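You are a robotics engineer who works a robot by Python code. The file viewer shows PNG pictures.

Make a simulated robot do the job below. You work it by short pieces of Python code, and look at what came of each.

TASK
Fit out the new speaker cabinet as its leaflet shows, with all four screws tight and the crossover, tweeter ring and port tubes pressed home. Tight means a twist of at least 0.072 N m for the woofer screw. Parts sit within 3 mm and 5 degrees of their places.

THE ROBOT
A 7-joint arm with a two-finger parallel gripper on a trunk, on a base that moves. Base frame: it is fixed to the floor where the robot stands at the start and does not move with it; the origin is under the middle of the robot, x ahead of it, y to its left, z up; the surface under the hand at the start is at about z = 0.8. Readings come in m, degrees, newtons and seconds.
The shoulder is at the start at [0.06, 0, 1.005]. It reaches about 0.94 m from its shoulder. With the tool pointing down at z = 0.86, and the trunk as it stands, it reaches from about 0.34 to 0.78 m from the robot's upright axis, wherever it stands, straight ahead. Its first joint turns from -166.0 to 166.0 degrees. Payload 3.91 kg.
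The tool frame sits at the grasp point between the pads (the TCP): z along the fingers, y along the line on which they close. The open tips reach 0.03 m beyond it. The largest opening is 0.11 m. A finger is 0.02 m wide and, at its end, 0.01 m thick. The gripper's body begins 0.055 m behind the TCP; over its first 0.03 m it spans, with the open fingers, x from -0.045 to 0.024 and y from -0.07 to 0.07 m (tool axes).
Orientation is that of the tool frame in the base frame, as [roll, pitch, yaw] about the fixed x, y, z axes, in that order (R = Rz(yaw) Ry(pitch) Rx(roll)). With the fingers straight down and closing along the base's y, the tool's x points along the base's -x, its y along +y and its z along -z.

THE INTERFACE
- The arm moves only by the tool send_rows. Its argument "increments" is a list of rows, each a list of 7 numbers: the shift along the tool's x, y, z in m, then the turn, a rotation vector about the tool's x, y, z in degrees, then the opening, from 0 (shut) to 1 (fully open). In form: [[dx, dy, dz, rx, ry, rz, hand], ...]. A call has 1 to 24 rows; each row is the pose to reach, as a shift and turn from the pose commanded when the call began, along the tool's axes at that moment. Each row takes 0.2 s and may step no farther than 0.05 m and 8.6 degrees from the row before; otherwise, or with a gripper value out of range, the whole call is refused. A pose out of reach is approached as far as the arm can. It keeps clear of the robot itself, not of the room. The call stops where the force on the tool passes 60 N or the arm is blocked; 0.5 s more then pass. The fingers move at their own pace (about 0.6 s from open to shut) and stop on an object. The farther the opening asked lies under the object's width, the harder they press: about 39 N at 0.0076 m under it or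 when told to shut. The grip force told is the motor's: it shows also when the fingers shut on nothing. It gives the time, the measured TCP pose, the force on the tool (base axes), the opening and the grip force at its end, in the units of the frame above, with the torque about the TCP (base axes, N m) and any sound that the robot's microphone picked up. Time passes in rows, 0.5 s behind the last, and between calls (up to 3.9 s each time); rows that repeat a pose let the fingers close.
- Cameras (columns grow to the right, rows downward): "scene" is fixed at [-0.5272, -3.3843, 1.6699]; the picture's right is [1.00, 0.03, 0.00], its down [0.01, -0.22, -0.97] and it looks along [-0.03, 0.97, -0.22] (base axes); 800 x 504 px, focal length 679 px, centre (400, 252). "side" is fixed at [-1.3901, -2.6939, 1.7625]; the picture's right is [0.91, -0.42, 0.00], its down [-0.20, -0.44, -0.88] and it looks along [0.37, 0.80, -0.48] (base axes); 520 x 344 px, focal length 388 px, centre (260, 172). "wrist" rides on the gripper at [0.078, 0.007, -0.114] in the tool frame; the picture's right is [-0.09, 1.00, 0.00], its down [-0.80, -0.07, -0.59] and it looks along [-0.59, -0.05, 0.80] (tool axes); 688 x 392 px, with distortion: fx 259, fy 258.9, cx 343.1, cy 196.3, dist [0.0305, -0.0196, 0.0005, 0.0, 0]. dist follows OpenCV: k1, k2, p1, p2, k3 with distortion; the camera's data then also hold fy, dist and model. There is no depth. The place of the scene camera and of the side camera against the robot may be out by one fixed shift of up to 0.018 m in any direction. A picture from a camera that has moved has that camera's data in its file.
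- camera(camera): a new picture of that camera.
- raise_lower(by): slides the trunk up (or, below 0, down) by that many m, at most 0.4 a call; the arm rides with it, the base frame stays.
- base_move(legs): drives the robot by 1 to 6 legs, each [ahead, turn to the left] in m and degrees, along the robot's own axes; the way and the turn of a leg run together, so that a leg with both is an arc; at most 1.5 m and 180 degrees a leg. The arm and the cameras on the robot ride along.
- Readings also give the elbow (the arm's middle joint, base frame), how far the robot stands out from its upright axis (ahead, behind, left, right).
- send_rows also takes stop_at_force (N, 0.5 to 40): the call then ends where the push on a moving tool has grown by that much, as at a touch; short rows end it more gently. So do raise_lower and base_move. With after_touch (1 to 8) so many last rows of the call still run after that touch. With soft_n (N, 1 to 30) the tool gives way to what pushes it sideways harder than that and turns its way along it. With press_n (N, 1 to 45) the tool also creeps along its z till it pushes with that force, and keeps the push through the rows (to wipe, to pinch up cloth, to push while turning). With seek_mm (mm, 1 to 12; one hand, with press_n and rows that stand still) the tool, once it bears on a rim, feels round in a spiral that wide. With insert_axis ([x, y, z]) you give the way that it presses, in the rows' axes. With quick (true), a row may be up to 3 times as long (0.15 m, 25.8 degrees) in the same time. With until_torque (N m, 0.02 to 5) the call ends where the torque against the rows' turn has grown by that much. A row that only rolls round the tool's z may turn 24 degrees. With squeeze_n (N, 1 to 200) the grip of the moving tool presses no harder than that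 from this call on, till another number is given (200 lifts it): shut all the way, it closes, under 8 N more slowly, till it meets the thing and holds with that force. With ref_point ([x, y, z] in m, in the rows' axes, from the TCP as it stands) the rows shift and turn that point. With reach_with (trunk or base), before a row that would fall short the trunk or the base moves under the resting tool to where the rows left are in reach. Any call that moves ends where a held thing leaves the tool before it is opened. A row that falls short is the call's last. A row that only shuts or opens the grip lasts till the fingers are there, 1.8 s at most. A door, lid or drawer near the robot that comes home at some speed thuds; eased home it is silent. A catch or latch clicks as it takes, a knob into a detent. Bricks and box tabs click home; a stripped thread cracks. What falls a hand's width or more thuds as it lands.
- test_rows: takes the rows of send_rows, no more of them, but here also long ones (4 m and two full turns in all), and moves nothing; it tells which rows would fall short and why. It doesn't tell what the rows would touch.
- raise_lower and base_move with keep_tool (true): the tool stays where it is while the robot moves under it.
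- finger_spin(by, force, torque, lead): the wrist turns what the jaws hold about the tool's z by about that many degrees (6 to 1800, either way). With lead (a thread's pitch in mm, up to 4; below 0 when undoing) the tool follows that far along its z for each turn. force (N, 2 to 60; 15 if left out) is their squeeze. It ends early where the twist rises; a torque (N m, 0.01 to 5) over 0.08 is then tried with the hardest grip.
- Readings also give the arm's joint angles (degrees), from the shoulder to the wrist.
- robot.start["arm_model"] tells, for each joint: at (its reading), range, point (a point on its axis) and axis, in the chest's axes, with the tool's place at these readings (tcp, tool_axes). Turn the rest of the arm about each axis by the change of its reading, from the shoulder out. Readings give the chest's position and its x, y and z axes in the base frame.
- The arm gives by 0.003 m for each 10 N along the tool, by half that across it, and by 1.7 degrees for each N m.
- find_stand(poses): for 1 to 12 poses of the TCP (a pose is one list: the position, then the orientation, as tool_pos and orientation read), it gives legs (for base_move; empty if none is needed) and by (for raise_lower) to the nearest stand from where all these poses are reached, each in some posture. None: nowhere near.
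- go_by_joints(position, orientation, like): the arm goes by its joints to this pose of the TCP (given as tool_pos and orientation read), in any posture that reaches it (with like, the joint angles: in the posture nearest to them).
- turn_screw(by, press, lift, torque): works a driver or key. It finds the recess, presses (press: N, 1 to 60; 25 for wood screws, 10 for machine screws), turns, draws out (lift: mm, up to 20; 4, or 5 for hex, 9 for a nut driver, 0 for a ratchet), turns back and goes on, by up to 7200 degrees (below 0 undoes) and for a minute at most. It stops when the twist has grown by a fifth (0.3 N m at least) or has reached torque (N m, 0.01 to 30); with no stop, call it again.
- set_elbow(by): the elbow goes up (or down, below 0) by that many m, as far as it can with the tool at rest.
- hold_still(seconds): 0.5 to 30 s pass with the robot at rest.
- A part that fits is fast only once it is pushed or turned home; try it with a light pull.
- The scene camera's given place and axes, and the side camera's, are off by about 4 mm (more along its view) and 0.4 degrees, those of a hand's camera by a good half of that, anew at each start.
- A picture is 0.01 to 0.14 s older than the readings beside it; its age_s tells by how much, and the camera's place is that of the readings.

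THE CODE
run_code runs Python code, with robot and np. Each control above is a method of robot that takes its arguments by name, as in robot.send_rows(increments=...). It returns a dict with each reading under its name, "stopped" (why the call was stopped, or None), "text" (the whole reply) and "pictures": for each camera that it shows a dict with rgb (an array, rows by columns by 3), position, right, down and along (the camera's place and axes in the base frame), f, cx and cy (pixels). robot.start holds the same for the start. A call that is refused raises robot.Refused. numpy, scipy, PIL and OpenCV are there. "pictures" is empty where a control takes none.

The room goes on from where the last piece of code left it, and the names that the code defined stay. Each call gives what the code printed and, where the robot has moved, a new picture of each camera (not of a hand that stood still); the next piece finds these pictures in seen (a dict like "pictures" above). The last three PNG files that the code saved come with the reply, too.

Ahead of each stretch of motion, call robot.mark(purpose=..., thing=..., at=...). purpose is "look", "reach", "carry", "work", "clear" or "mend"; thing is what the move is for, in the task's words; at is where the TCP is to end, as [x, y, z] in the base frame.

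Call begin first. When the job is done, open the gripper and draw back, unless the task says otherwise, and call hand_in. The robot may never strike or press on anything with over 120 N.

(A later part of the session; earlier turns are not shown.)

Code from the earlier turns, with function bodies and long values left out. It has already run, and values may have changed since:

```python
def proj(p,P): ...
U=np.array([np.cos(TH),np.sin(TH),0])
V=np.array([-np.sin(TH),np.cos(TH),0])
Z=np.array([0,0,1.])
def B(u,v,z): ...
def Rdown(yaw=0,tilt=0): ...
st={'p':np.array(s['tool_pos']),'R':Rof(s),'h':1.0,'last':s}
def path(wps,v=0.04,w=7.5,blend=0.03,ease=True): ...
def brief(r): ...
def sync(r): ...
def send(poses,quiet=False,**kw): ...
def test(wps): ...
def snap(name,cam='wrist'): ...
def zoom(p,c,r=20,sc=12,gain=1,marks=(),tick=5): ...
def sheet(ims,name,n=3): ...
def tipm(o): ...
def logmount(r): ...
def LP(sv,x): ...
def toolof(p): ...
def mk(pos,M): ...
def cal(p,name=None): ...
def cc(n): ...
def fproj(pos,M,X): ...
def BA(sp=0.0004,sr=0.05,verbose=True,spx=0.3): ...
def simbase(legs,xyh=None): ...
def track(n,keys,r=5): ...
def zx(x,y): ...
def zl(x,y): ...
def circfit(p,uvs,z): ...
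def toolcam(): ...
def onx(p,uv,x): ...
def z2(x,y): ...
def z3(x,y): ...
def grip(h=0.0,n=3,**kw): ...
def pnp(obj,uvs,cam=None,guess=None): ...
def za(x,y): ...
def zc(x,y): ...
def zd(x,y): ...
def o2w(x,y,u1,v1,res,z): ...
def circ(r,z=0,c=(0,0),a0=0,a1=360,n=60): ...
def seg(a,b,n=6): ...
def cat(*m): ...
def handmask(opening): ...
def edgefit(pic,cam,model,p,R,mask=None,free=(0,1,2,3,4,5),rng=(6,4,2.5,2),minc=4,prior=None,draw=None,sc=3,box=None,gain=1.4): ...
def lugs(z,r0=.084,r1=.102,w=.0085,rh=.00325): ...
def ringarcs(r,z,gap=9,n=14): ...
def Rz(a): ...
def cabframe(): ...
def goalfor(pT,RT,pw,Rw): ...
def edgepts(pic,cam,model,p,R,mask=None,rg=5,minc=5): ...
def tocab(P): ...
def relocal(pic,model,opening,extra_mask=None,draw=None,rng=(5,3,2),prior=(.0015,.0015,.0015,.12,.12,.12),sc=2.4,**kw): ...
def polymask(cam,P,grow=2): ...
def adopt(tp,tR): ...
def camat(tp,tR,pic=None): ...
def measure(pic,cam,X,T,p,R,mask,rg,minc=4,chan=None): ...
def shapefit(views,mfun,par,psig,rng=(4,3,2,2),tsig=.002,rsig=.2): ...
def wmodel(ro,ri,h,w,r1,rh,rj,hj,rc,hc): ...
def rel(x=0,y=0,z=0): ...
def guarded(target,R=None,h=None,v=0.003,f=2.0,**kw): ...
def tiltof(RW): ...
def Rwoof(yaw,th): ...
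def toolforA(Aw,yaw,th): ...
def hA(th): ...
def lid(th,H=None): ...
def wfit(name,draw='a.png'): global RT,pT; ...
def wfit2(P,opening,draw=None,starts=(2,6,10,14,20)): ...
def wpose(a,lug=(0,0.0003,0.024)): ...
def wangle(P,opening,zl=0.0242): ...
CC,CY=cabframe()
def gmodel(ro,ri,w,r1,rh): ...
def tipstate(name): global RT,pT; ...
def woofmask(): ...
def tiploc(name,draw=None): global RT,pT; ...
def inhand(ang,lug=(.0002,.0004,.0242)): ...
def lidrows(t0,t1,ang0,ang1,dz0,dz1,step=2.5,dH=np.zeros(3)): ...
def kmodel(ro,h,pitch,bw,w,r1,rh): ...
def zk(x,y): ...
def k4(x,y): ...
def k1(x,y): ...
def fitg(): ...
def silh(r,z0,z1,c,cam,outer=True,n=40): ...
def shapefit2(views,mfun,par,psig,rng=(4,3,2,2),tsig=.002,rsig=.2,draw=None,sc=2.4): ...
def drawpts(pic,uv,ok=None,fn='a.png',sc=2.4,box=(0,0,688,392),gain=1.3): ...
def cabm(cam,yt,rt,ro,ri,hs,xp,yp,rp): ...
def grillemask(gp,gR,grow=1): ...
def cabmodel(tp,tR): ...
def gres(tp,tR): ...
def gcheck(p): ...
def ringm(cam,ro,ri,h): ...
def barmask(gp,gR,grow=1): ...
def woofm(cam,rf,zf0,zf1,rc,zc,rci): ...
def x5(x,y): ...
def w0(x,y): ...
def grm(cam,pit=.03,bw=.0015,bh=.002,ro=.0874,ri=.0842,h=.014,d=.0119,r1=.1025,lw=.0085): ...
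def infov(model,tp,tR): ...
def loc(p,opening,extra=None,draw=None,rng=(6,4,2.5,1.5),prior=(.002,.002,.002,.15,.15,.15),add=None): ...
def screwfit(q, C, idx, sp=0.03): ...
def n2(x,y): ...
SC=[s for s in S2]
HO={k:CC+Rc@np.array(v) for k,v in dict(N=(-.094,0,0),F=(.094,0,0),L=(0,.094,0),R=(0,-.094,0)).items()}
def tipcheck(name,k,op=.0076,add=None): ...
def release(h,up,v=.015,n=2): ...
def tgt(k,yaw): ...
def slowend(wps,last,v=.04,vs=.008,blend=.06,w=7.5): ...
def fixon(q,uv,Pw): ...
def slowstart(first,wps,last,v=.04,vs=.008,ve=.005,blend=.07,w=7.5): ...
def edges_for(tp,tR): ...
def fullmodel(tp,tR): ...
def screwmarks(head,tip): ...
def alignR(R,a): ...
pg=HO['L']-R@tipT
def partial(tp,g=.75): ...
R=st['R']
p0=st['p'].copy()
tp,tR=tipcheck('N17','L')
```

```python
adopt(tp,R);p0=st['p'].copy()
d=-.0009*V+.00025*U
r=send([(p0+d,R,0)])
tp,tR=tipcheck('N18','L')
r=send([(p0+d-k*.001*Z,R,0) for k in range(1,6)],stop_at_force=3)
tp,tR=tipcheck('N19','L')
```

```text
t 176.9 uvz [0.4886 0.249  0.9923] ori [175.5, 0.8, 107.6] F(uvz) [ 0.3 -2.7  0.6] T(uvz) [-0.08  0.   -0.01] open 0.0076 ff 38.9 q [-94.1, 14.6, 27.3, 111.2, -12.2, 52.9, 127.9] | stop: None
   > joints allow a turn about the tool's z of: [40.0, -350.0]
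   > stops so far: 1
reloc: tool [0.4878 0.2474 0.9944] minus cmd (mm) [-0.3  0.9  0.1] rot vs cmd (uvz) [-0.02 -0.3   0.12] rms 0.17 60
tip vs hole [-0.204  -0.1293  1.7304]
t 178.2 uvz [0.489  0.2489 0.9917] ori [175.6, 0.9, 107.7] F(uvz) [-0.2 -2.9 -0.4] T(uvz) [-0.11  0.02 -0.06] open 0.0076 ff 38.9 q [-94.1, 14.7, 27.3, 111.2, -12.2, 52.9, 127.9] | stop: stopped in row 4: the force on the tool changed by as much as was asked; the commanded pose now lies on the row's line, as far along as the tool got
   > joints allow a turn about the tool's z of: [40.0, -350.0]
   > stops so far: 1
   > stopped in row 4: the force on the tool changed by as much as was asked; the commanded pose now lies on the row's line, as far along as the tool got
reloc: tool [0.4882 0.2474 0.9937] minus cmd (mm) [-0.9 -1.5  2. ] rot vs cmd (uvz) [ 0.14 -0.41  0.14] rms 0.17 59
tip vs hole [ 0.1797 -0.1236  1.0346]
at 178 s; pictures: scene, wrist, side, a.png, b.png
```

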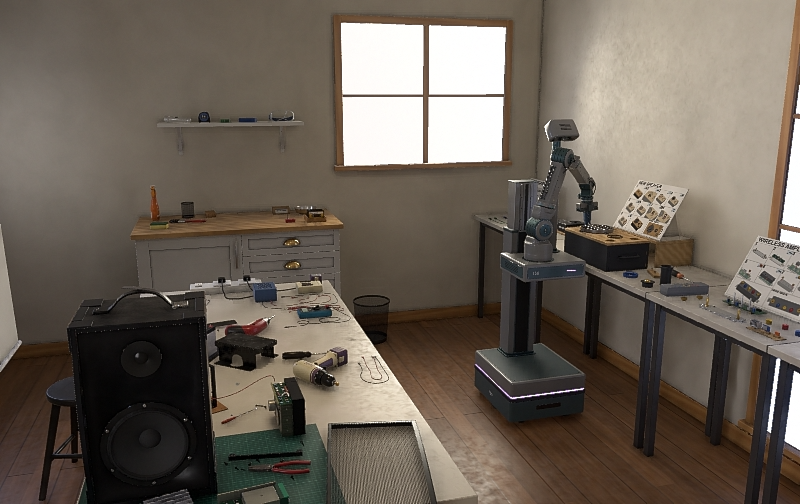

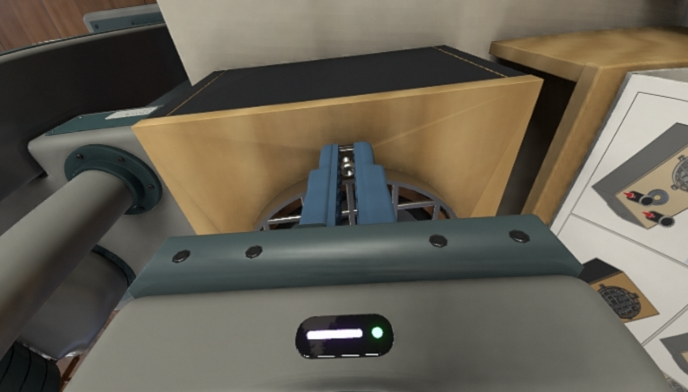

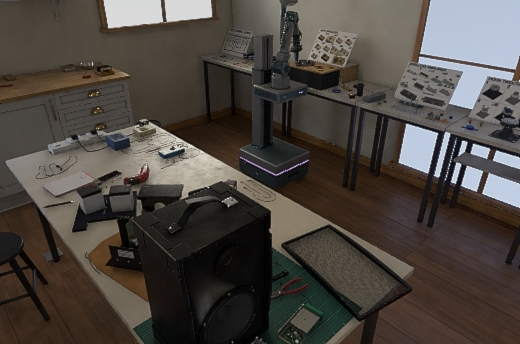

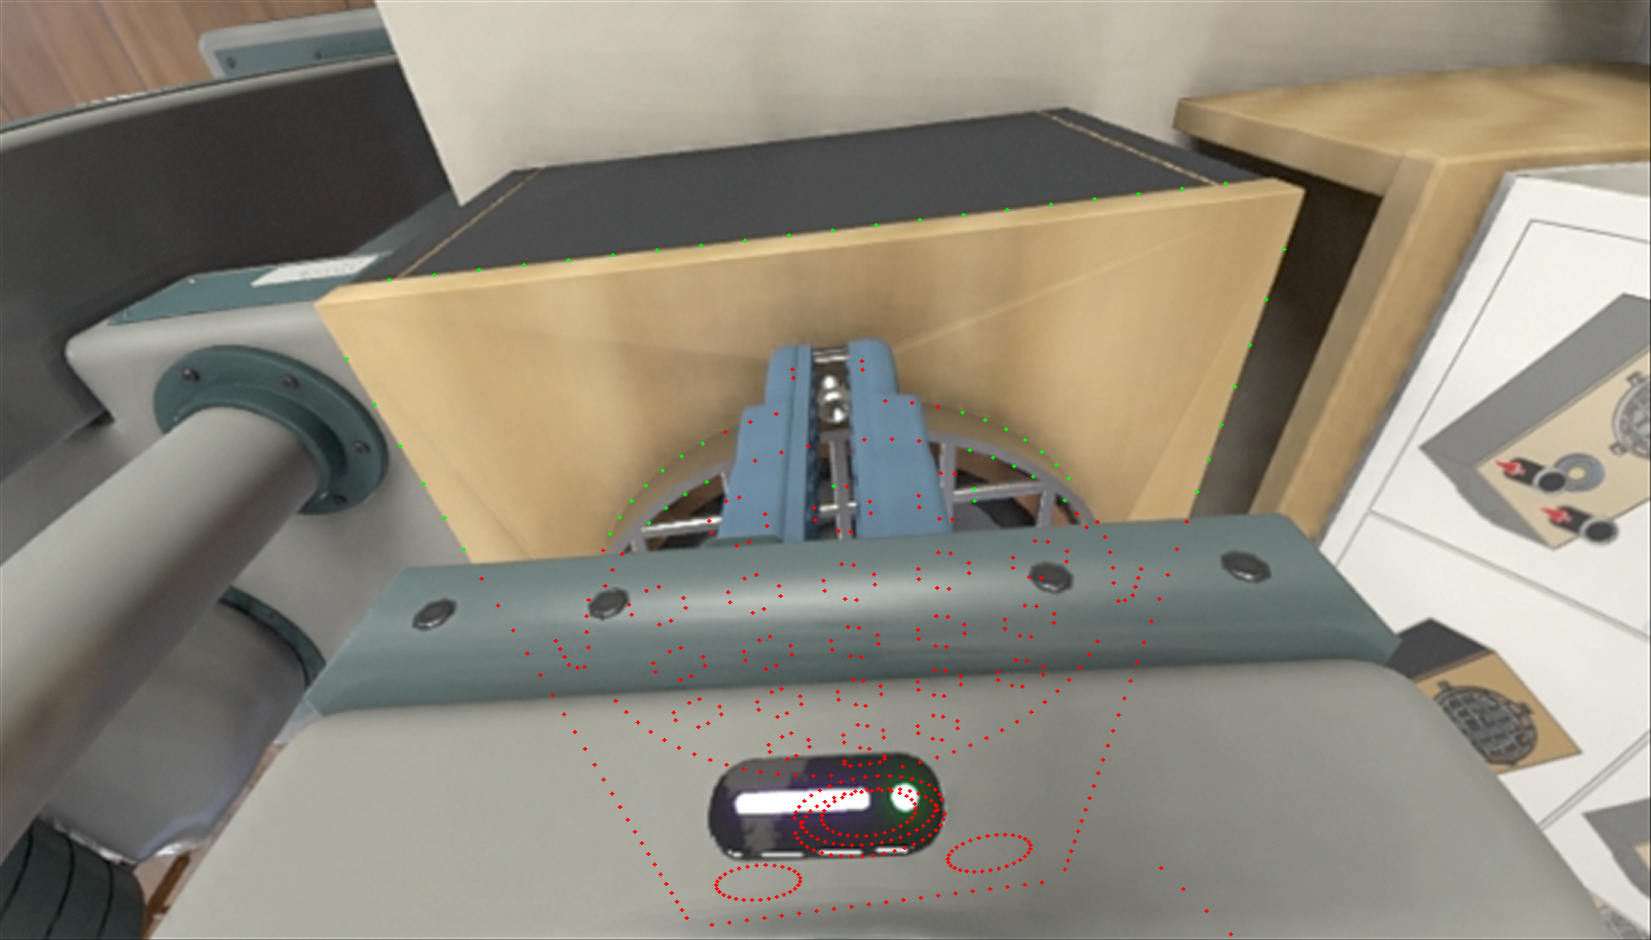

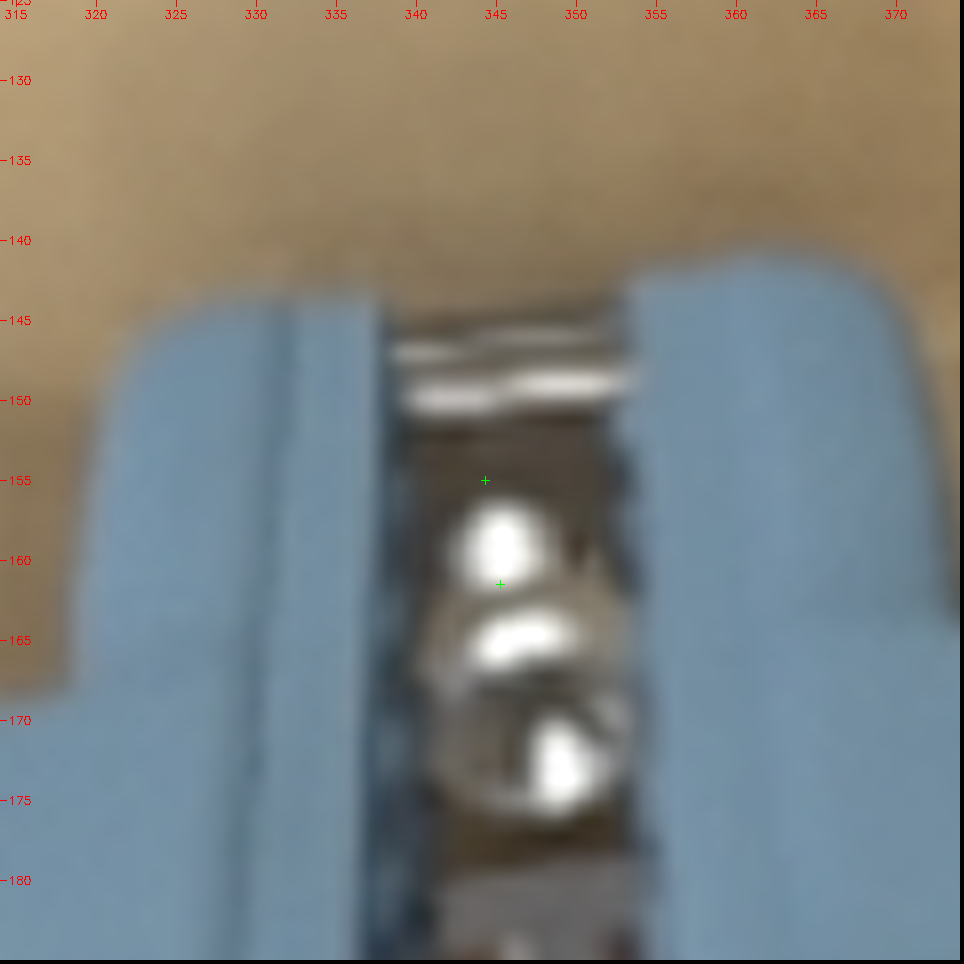

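```python
adopt(tp,R);p0=st['p'].copy()
r=send([(p0-.0006*V+.0003*Z,R,0),(p0-.0011*V+.0004*Z,R,0)])
tp,tR=tipcheck('N20','L')
```

```text
t 178.7 uvz [0.4883 0.2496 0.9935] ori [175.4, 0.7, 107.7] F(uvz) [0.1 0.7 0.4] T(uvz) [-0.03 -0.    0.  ] open 0.0076 ff 39.3 q [-94.0, 14.6, 27.3, 111.2, -12.0, 52.8, 127.6] | stop: None
   > joints allow a turn about the tool's z of: [40.0, -350.0]
   > stops so far: 1
reloc: tool [0.4883 0.2473 0.9944] minus cmd (mm) [0.1 1.  0.3] rot vs cmd (uvz) [ 0.07 -0.36  0.18] rms 0.22 60
tip vs hole [ 0.301  -0.0979  1.7331]
at 179 s; pictures: scene, wrist, side, a.png, b.png
```

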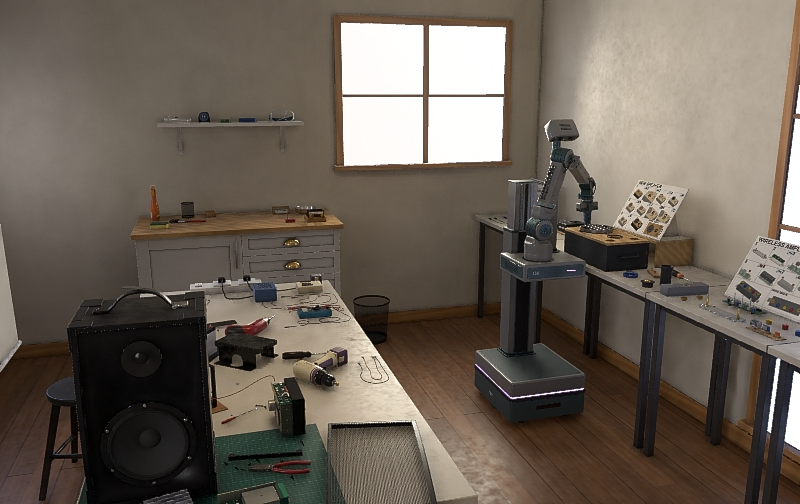

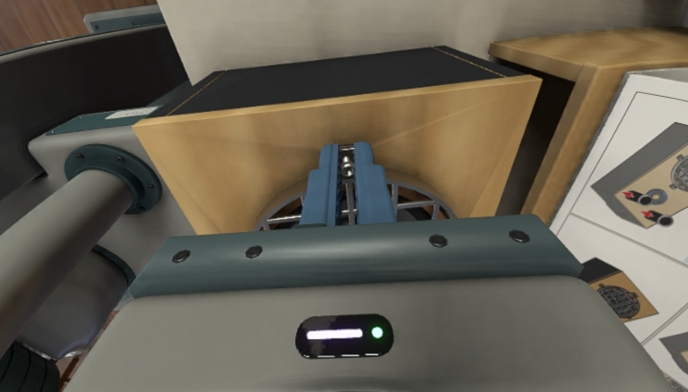

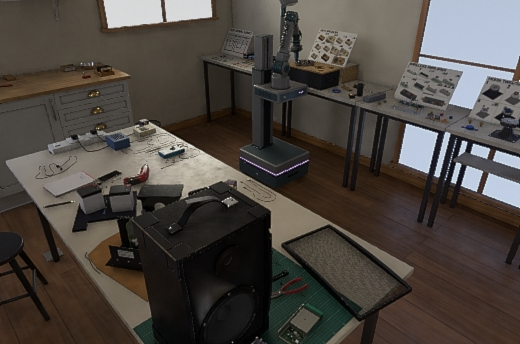

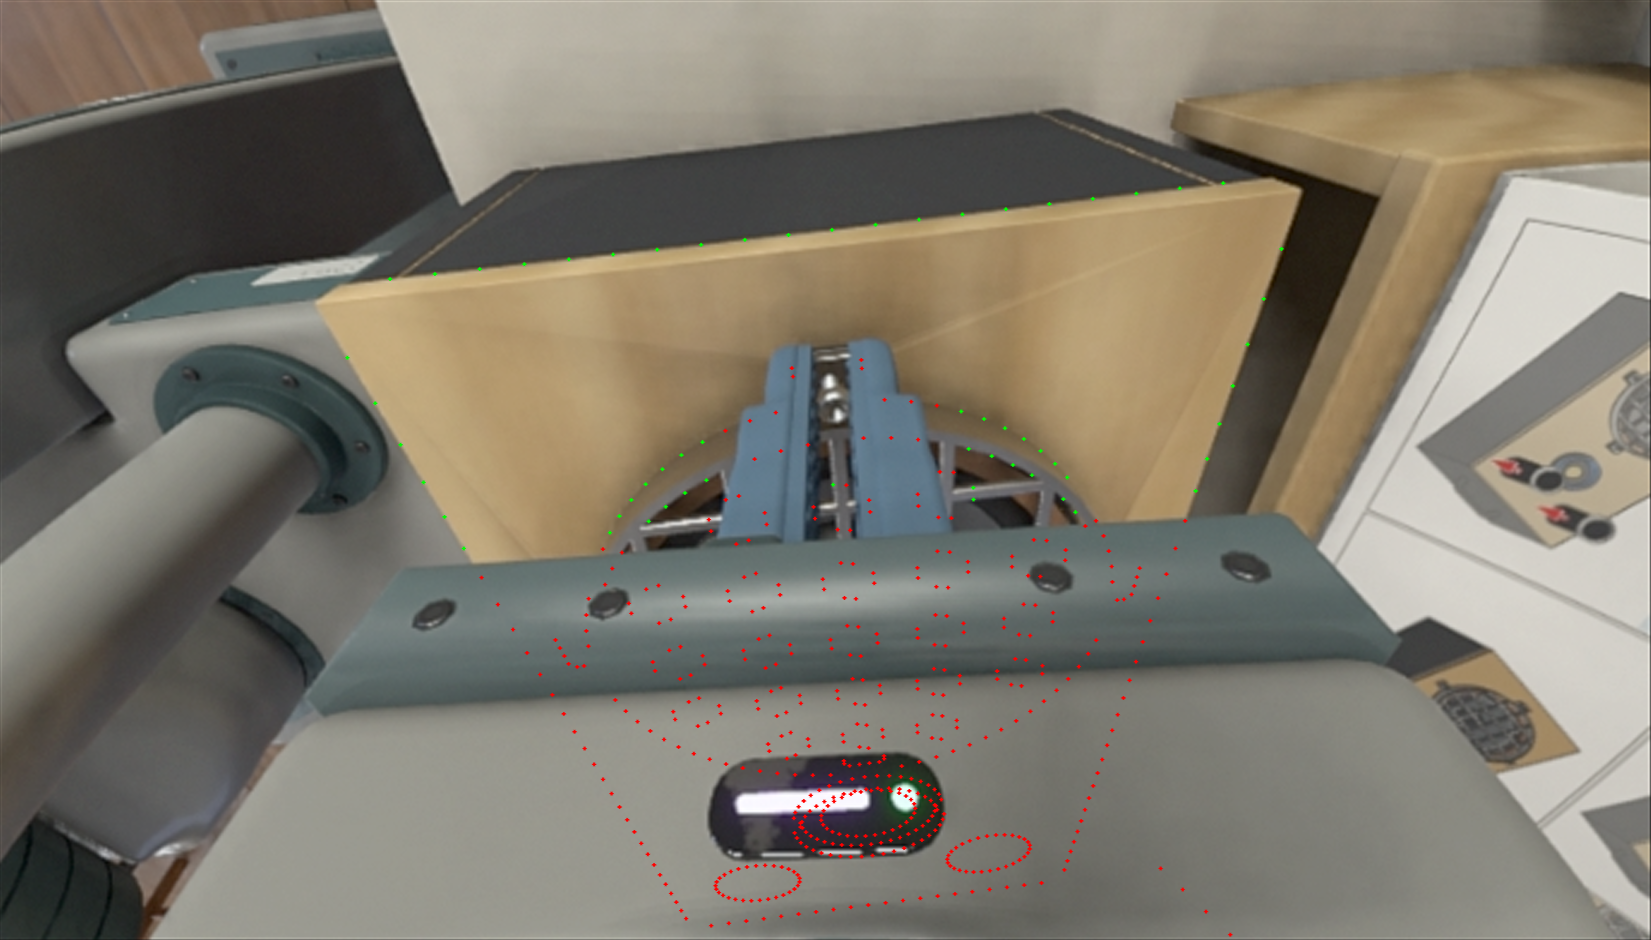

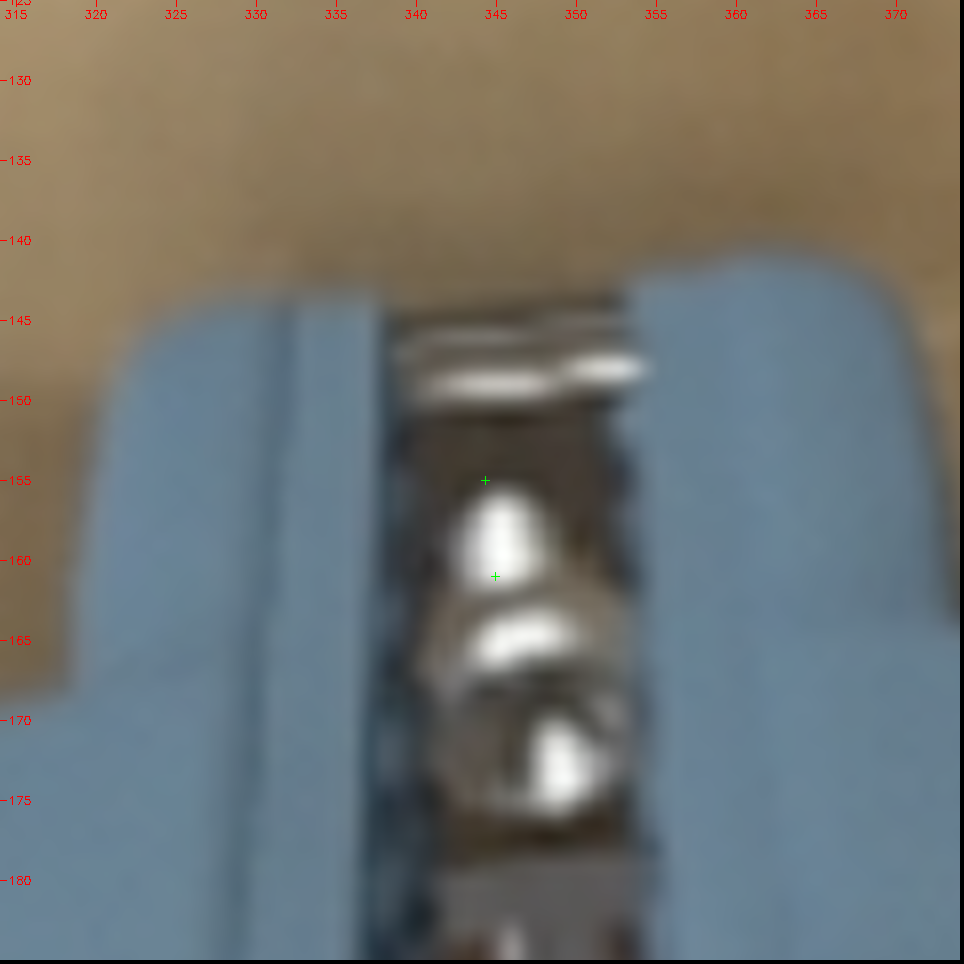

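```python
adopt(tp,R);p0=st['p'].copy();d=-.0008*V
r=send([(p0+d,R,0)]+[(p0+d-k*.001*Z,R,0) for k in range(1,7)],stop_at_force=3)
tp,tR=tipcheck('N21','L')
```

```text
t 180.2 uvz [0.4904 0.2486 0.9921] ori [175.4, 0.7, 107.7] F(uvz) [-0.7  0.5 -0.2] T(uvz) [-0.01 -0.02 -0.02] open 0.0076 ff 39.3 q [-93.9, 14.6, 27.3, 111.3, -12.0, 52.7, 127.5] | stop: stopped in row 5: the force on the tool changed by as much as was asked; the commanded pose now lies on the row's line, as far along as the tool got
   > joints allow a turn about the tool's z of: [40.0, -340.0]
   > stops so far: 1
   > stopped in row 5: the force on the tool changed by as much as was asked; the commanded pose now lies on the row's line, as far along as the tool got
reloc: tool [0.4885 0.2466 0.9937] minus cmd (mm) [-1.9 -2.   1.6] rot vs cmd (uvz) [ 0.12 -0.27  0.16] rms 0.2 60
tip vs hole [ 0.518  -0.7423  1.0258]
at 180 s; pictures: scene, wrist, side, a.png, b.png
```

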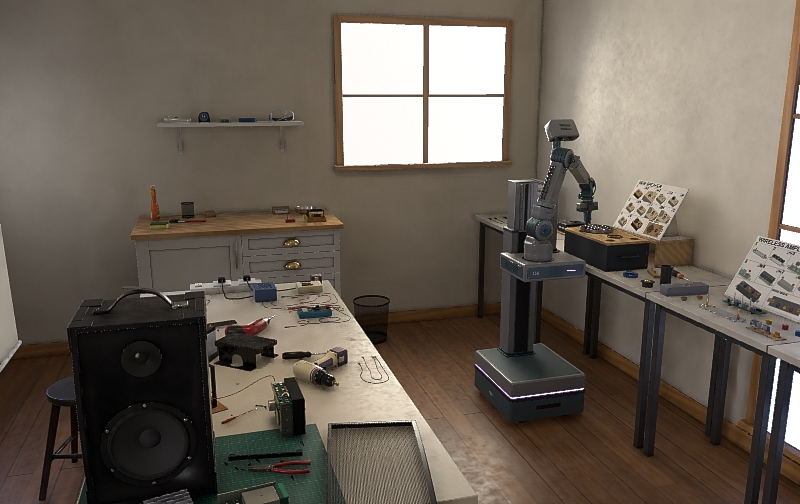

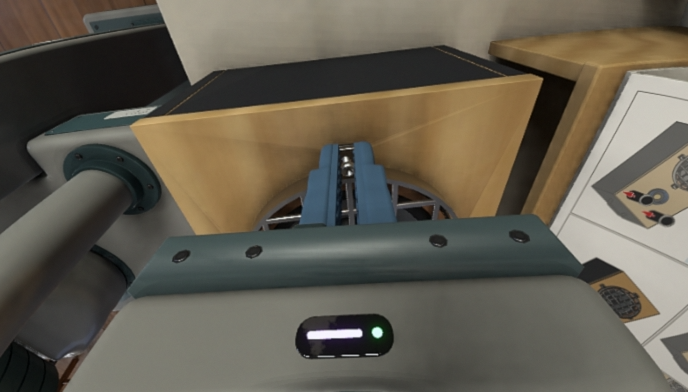

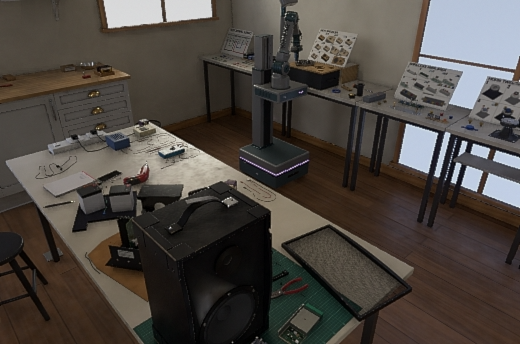

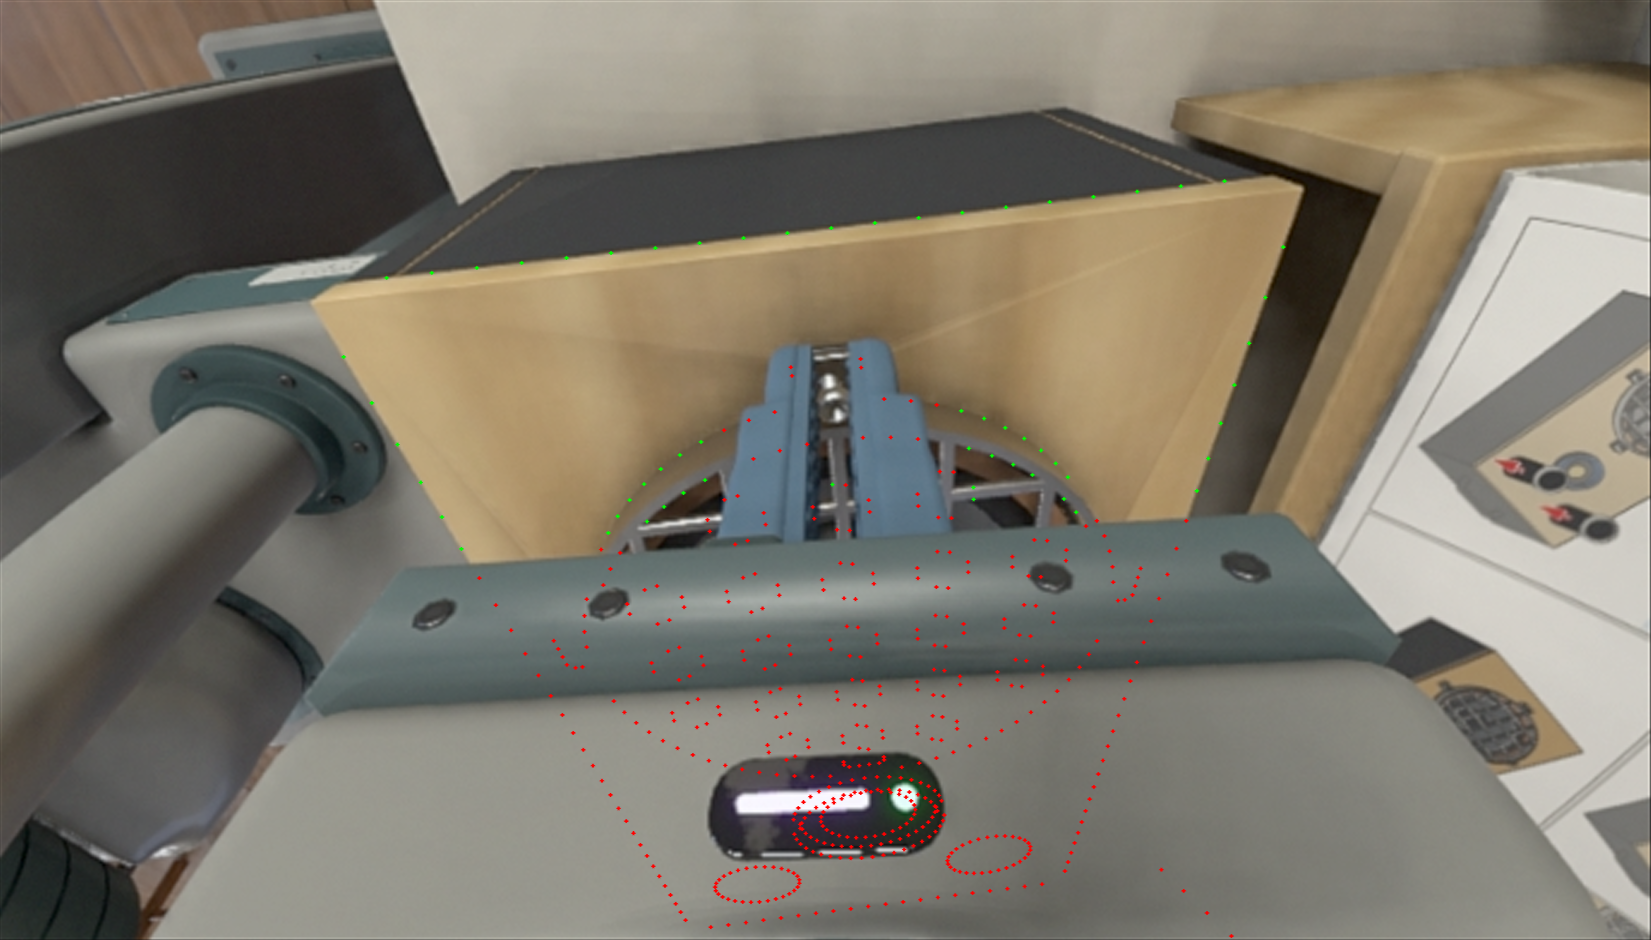

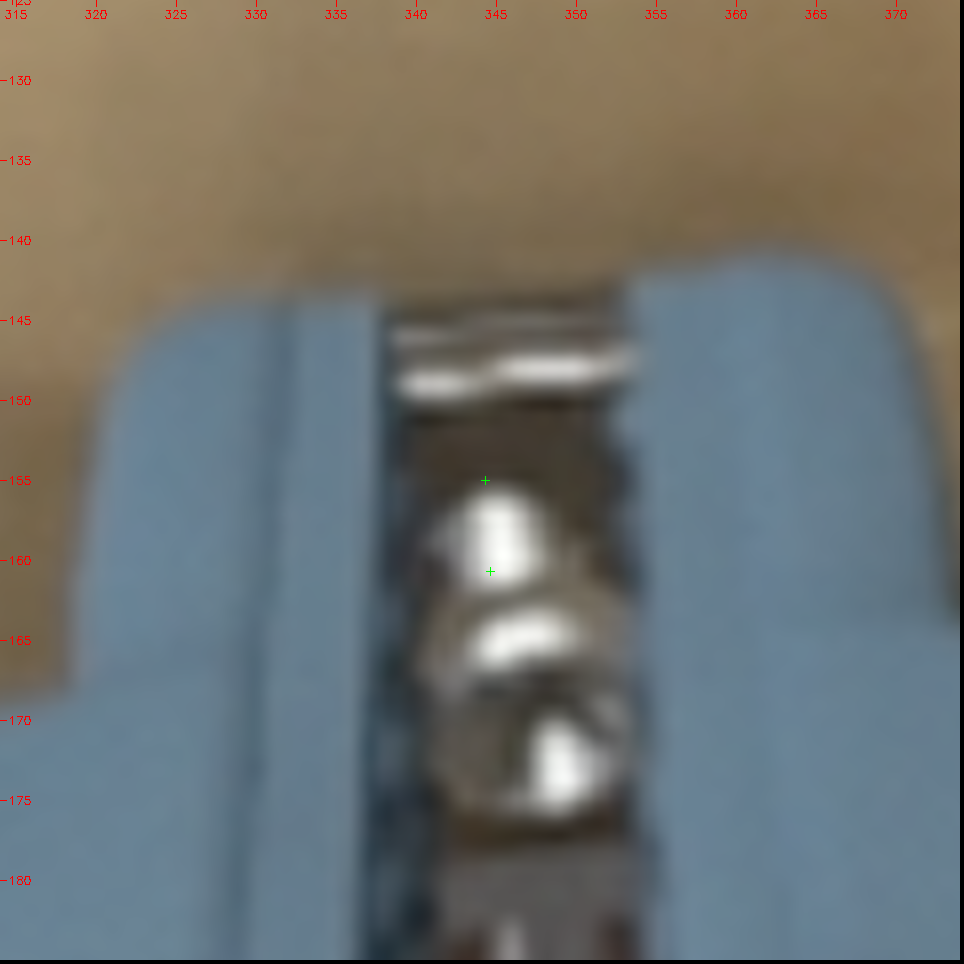

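```python
robot.mark(purpose='work',thing='woofer screw',at=(tp-.003*Z).tolist())
ax=(tR.T@(-Z)).tolist()
r=robot.send_rows(increments=[[0,0,0,0,0,0,0]]*3,press_n=6,seek_mm=1.5,insert_axis=ax);brief(r);sync(r)
tp,tR=tipcheck('N22','L')
```

```text
t 197.3 uvz [0.4904 0.2475 0.9901] ori [175.1, 0.2, 108.3] F(uvz) [1.8 1.7 5. ] T(uvz) [ 0.11 -0.01 -0.05] open 0.0077 ff 39.4 q [-93.3, 14.6, 27.6, 111.8, -12.0, 51.7, 126.8] | stop: None
   > mean force: [-1.46, 1.38, 5.82]
   > joints allow a turn about the tool's z of: [40.0, -340.0]
   > the tool went since the first touch: [0.0001, -0.0001, 0.0001]
   > stops so far: 1
reloc: tool [0.4891 0.2455 0.9914] minus cmd (mm) [-1.3 -2.   1.3] rot vs cmd (uvz) [-0.08 -0.1   0.04] rms 0.1 56
tip vs hole [ 1.2678 -1.6366 -1.3109]
at 197 s; pictures: scene, wrist, side, a.png, b.png
```

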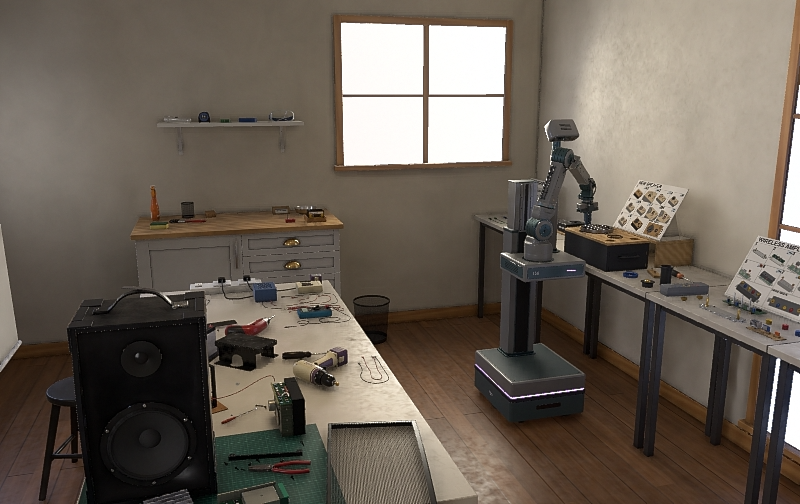

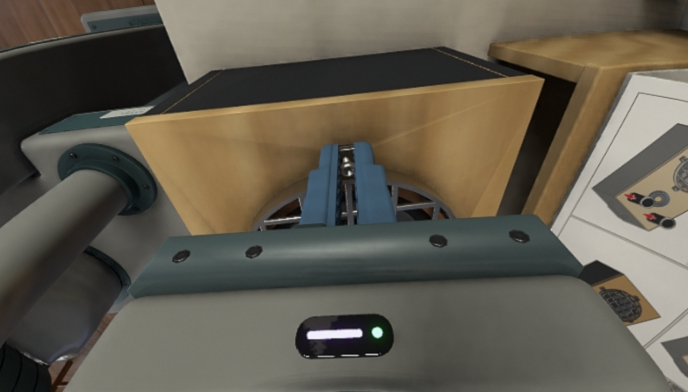

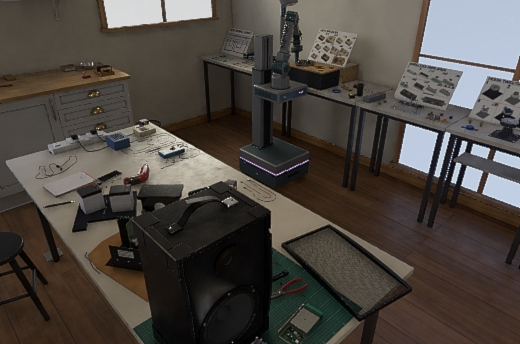

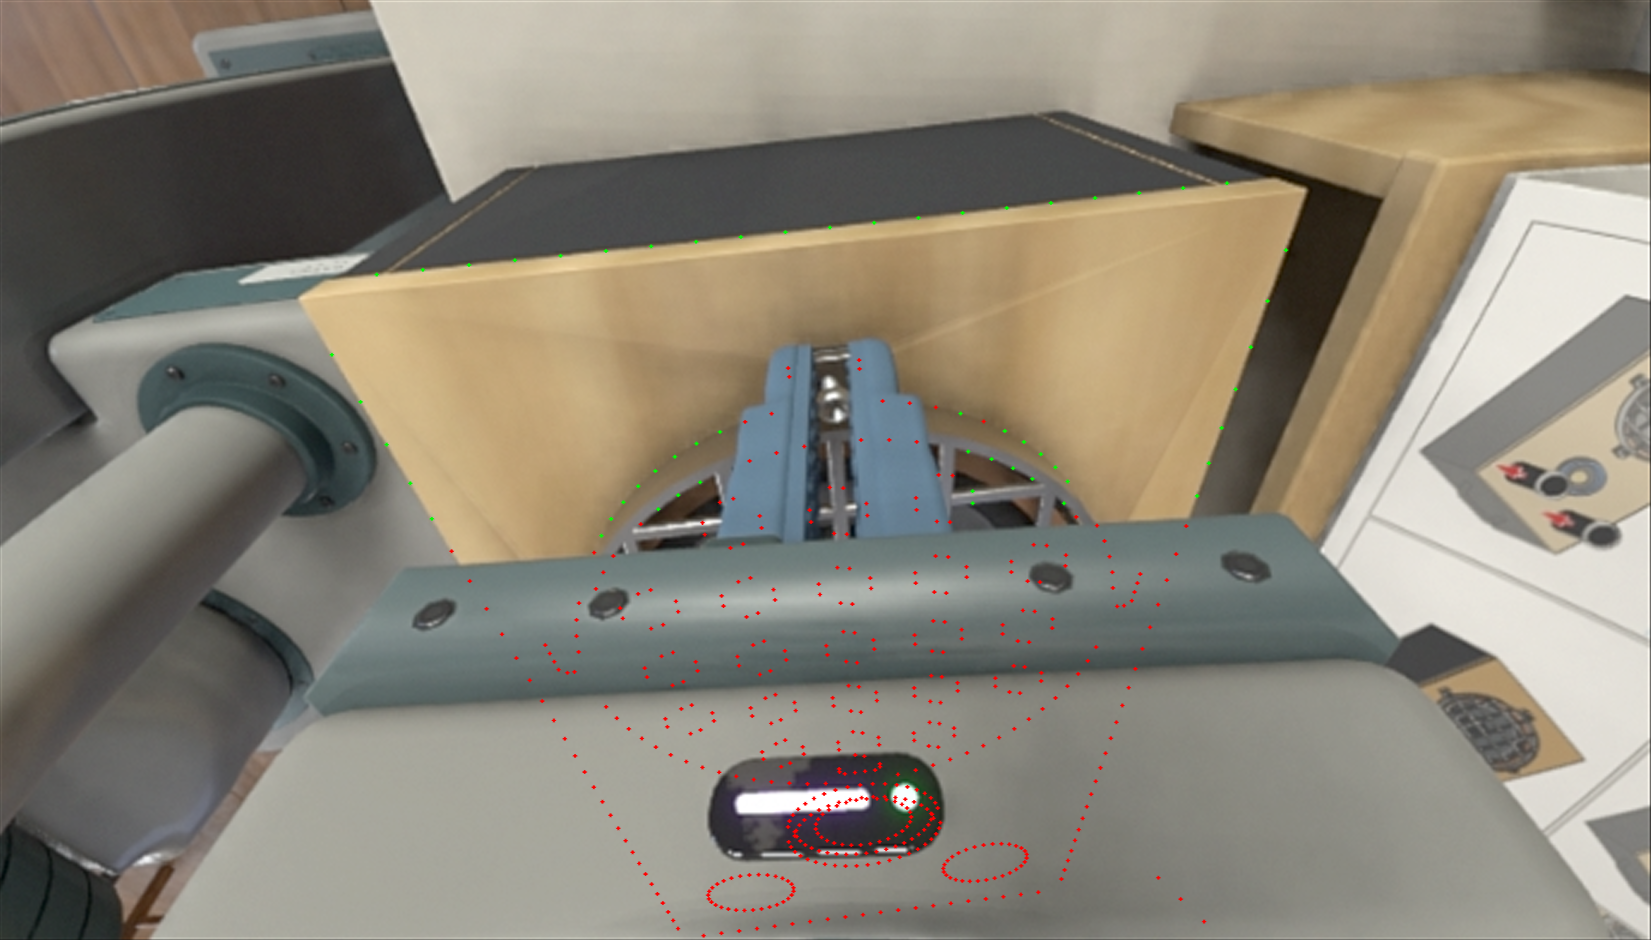

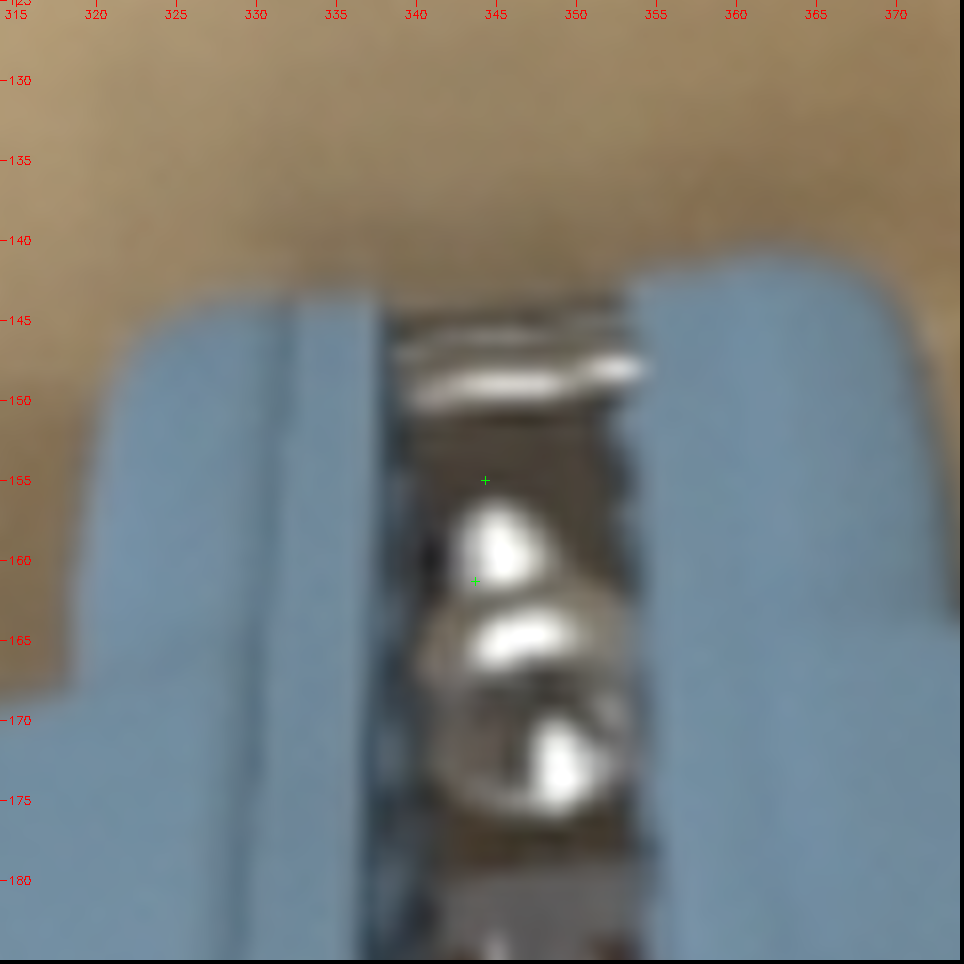

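```python
adopt(tp,tR);st['h']=0
robot.mark(purpose='clear',thing='woofer screw',at=(st['p']+.04*Z).tolist())
p0=st['p'].copy();R=st['R'];Rl=Rdown(CY-90)
poses=[(p0+.0012*Z+.0003*V,R,.05),(p0+.002*Z+.0005*V,R,.2),(p0+.003*Z+.0005*V,R,.2)]
st0=dict(st);st['p'],st['R'],st['h']=poses[-1];poses+=path([(p0+.014*Z+.0005*V,None,None),(p0+.04*Z,Rl,None)],v=.015);st.update(st0)
r=send(poses)
def headlook(name,k):
    p=snap(name);tp,tR=loc(p,st['last']['opening'],draw='a.png');q=camat(tp,tR)
    sheet([zoom(p,proj(q,HO[k]+.015*Z),24,20,1.2,marks=[proj(q,HO[k]+z*Z) for z in(.01,.015,.02)],tick=5)],'b.png',1);return tp,tR
tp,tR=headlook('N23','L')
```

```text
t 199.0 uvz [0.4894 0.247  1.0262] ori [-179.7, 0.5, 107.4] F(uvz) [-0.2 -0.4  0.5] T(uvz) [-0.01 -0.02  0.02] open 0.0218 ff 0.1 q [-92.0, 14.3, 28.3, 105.6, -7.9, 62.4, 123.9] | stop: None
   > joints allow a turn about the tool's z of: [50.0, -350.0]
   > stops so far: 1
reloc: tool [0.489  0.2448 1.0279] minus cmd (mm) [-0.1 -0.7 -3.5] rot vs cmd (uvz) [-0.51  0.02 -0.3 ] rms 0.17 97
at 199 s; pictures: scene, wrist, side, a.png, b.png
```

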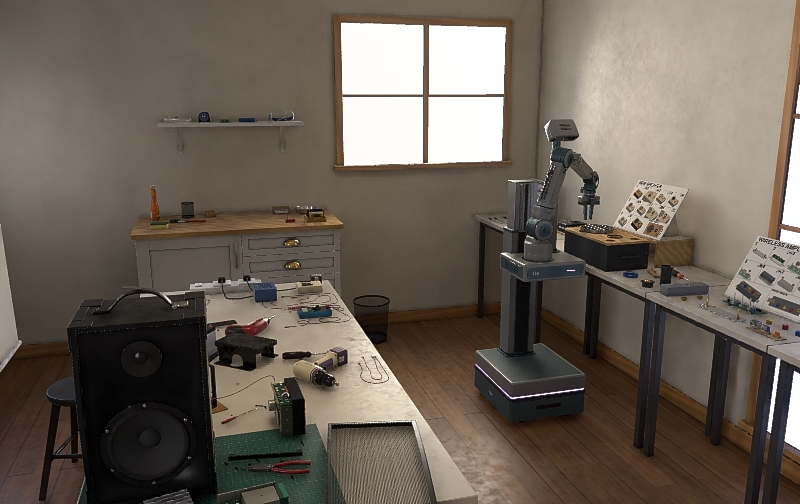

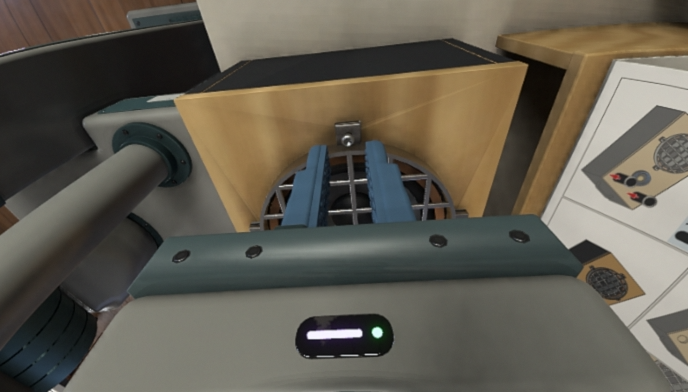

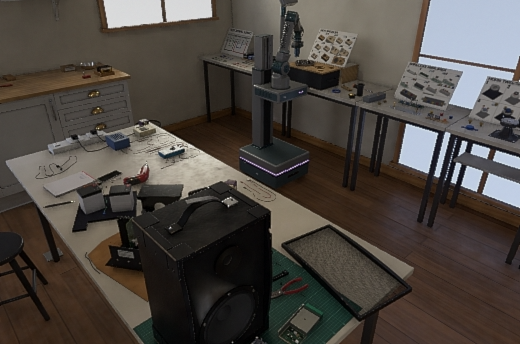

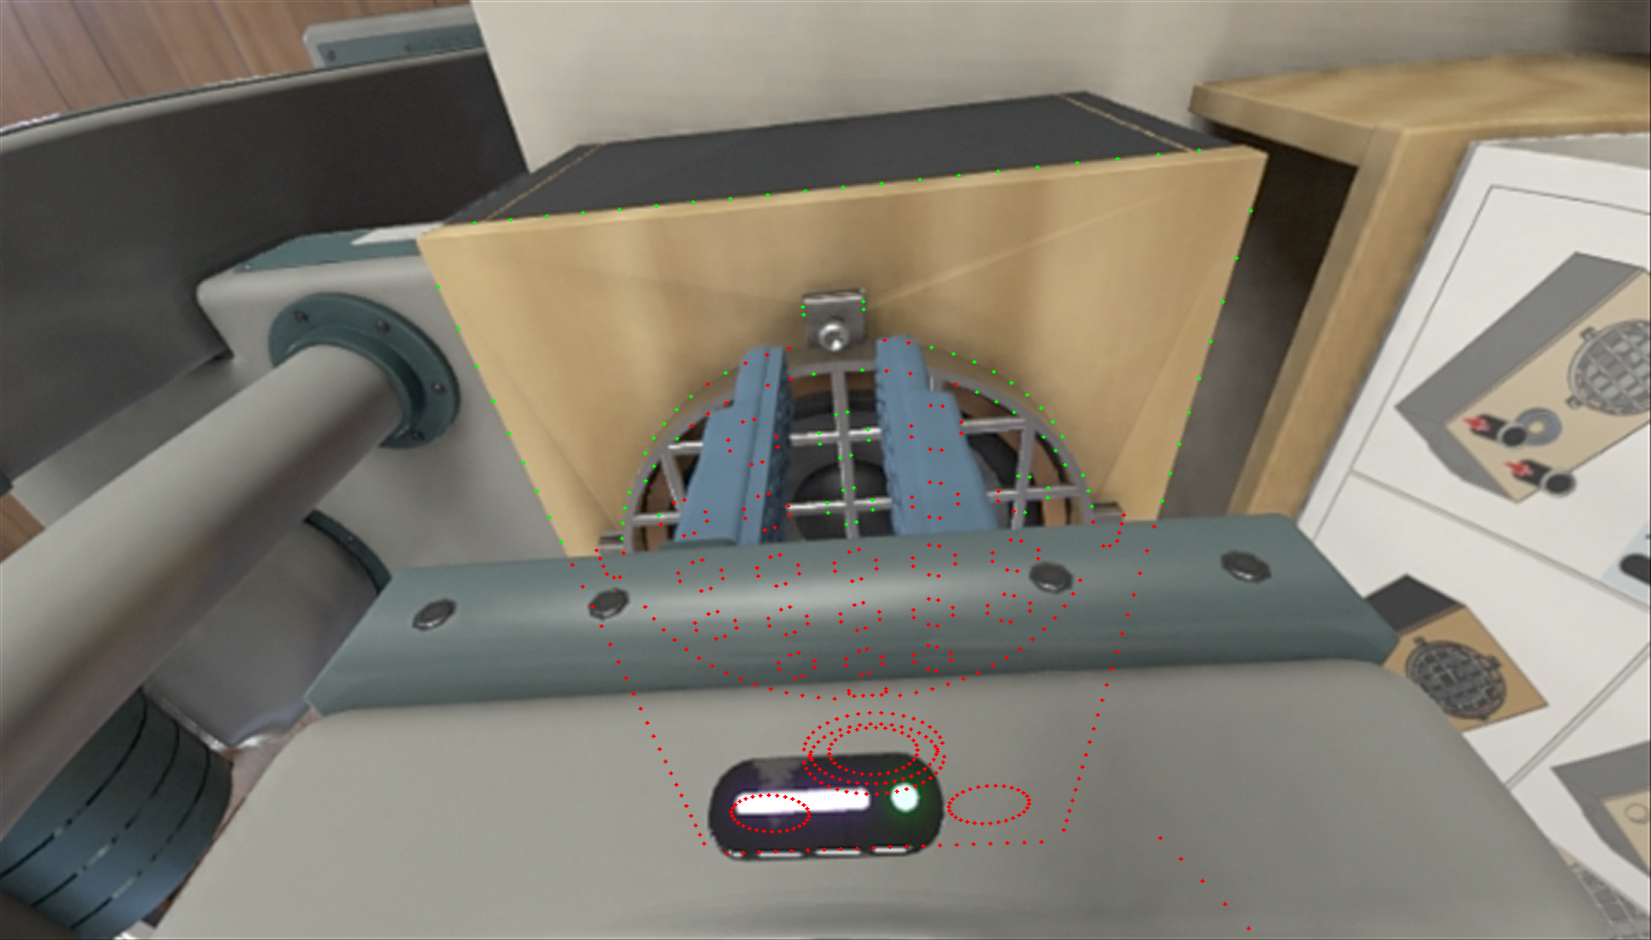

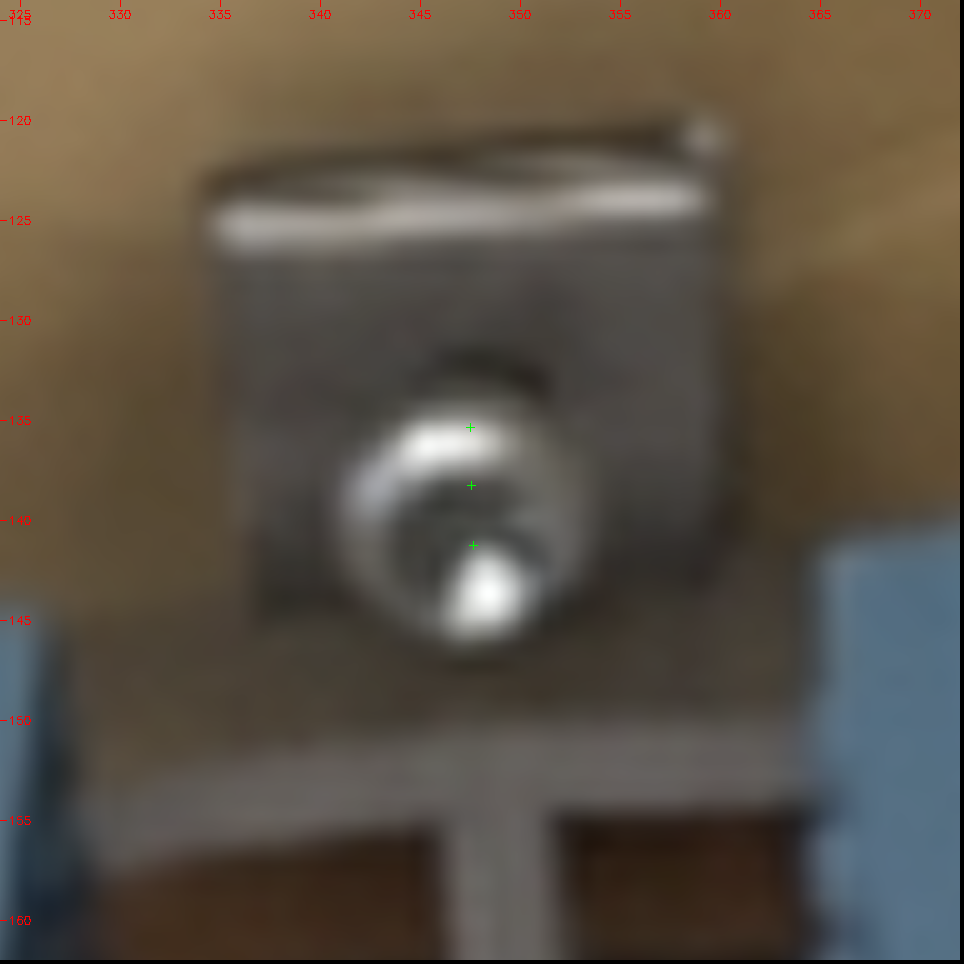

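```python
adopt(tp,tR)
pg,R=tgt(2,45)
wp=[(B(.495,.2,1.04),Rdown(-80),None),(pg+.19*Z,Rdown(25),None),(pg+.05*Z,R,None)]
test([(a,b) for a,b,c in wp]+[(pg,R)])
robot.mark(purpose='reach',thing='woofer screw',at=pg.tolist())
r=send(slowend(wp,(pg+.028*Z,R,None)))
p=snap('N24');q=cal(p)
sheet([zoom(p,proj(q,SC[2]),50,9,1.3,marks=proj(q,np.array(SC)),tick=10),zoom(p,proj(q,SC[2]),15,30,1.3,tick=2)],'a.png',2)
```

```text
every row is in reach
t 204.0 uvz [ 0.5605 -0.284   0.8721] ori [179.4, -0.4, -117.9] F(uvz) [-0.8 -1.1 -0.3] T(uvz) [ 0.01  0.01 -0.02] open 0.0218 ff 0.1 q [-37.5, 43.7, 25.4, 87.3, -21.7, 54.4, -64.4] | stop: None
   > joints allow a turn about the tool's z of: [290.0, -130.0]
   > stops so far: 1
at 204 s; pictures: scene, wrist, side, a.png
```

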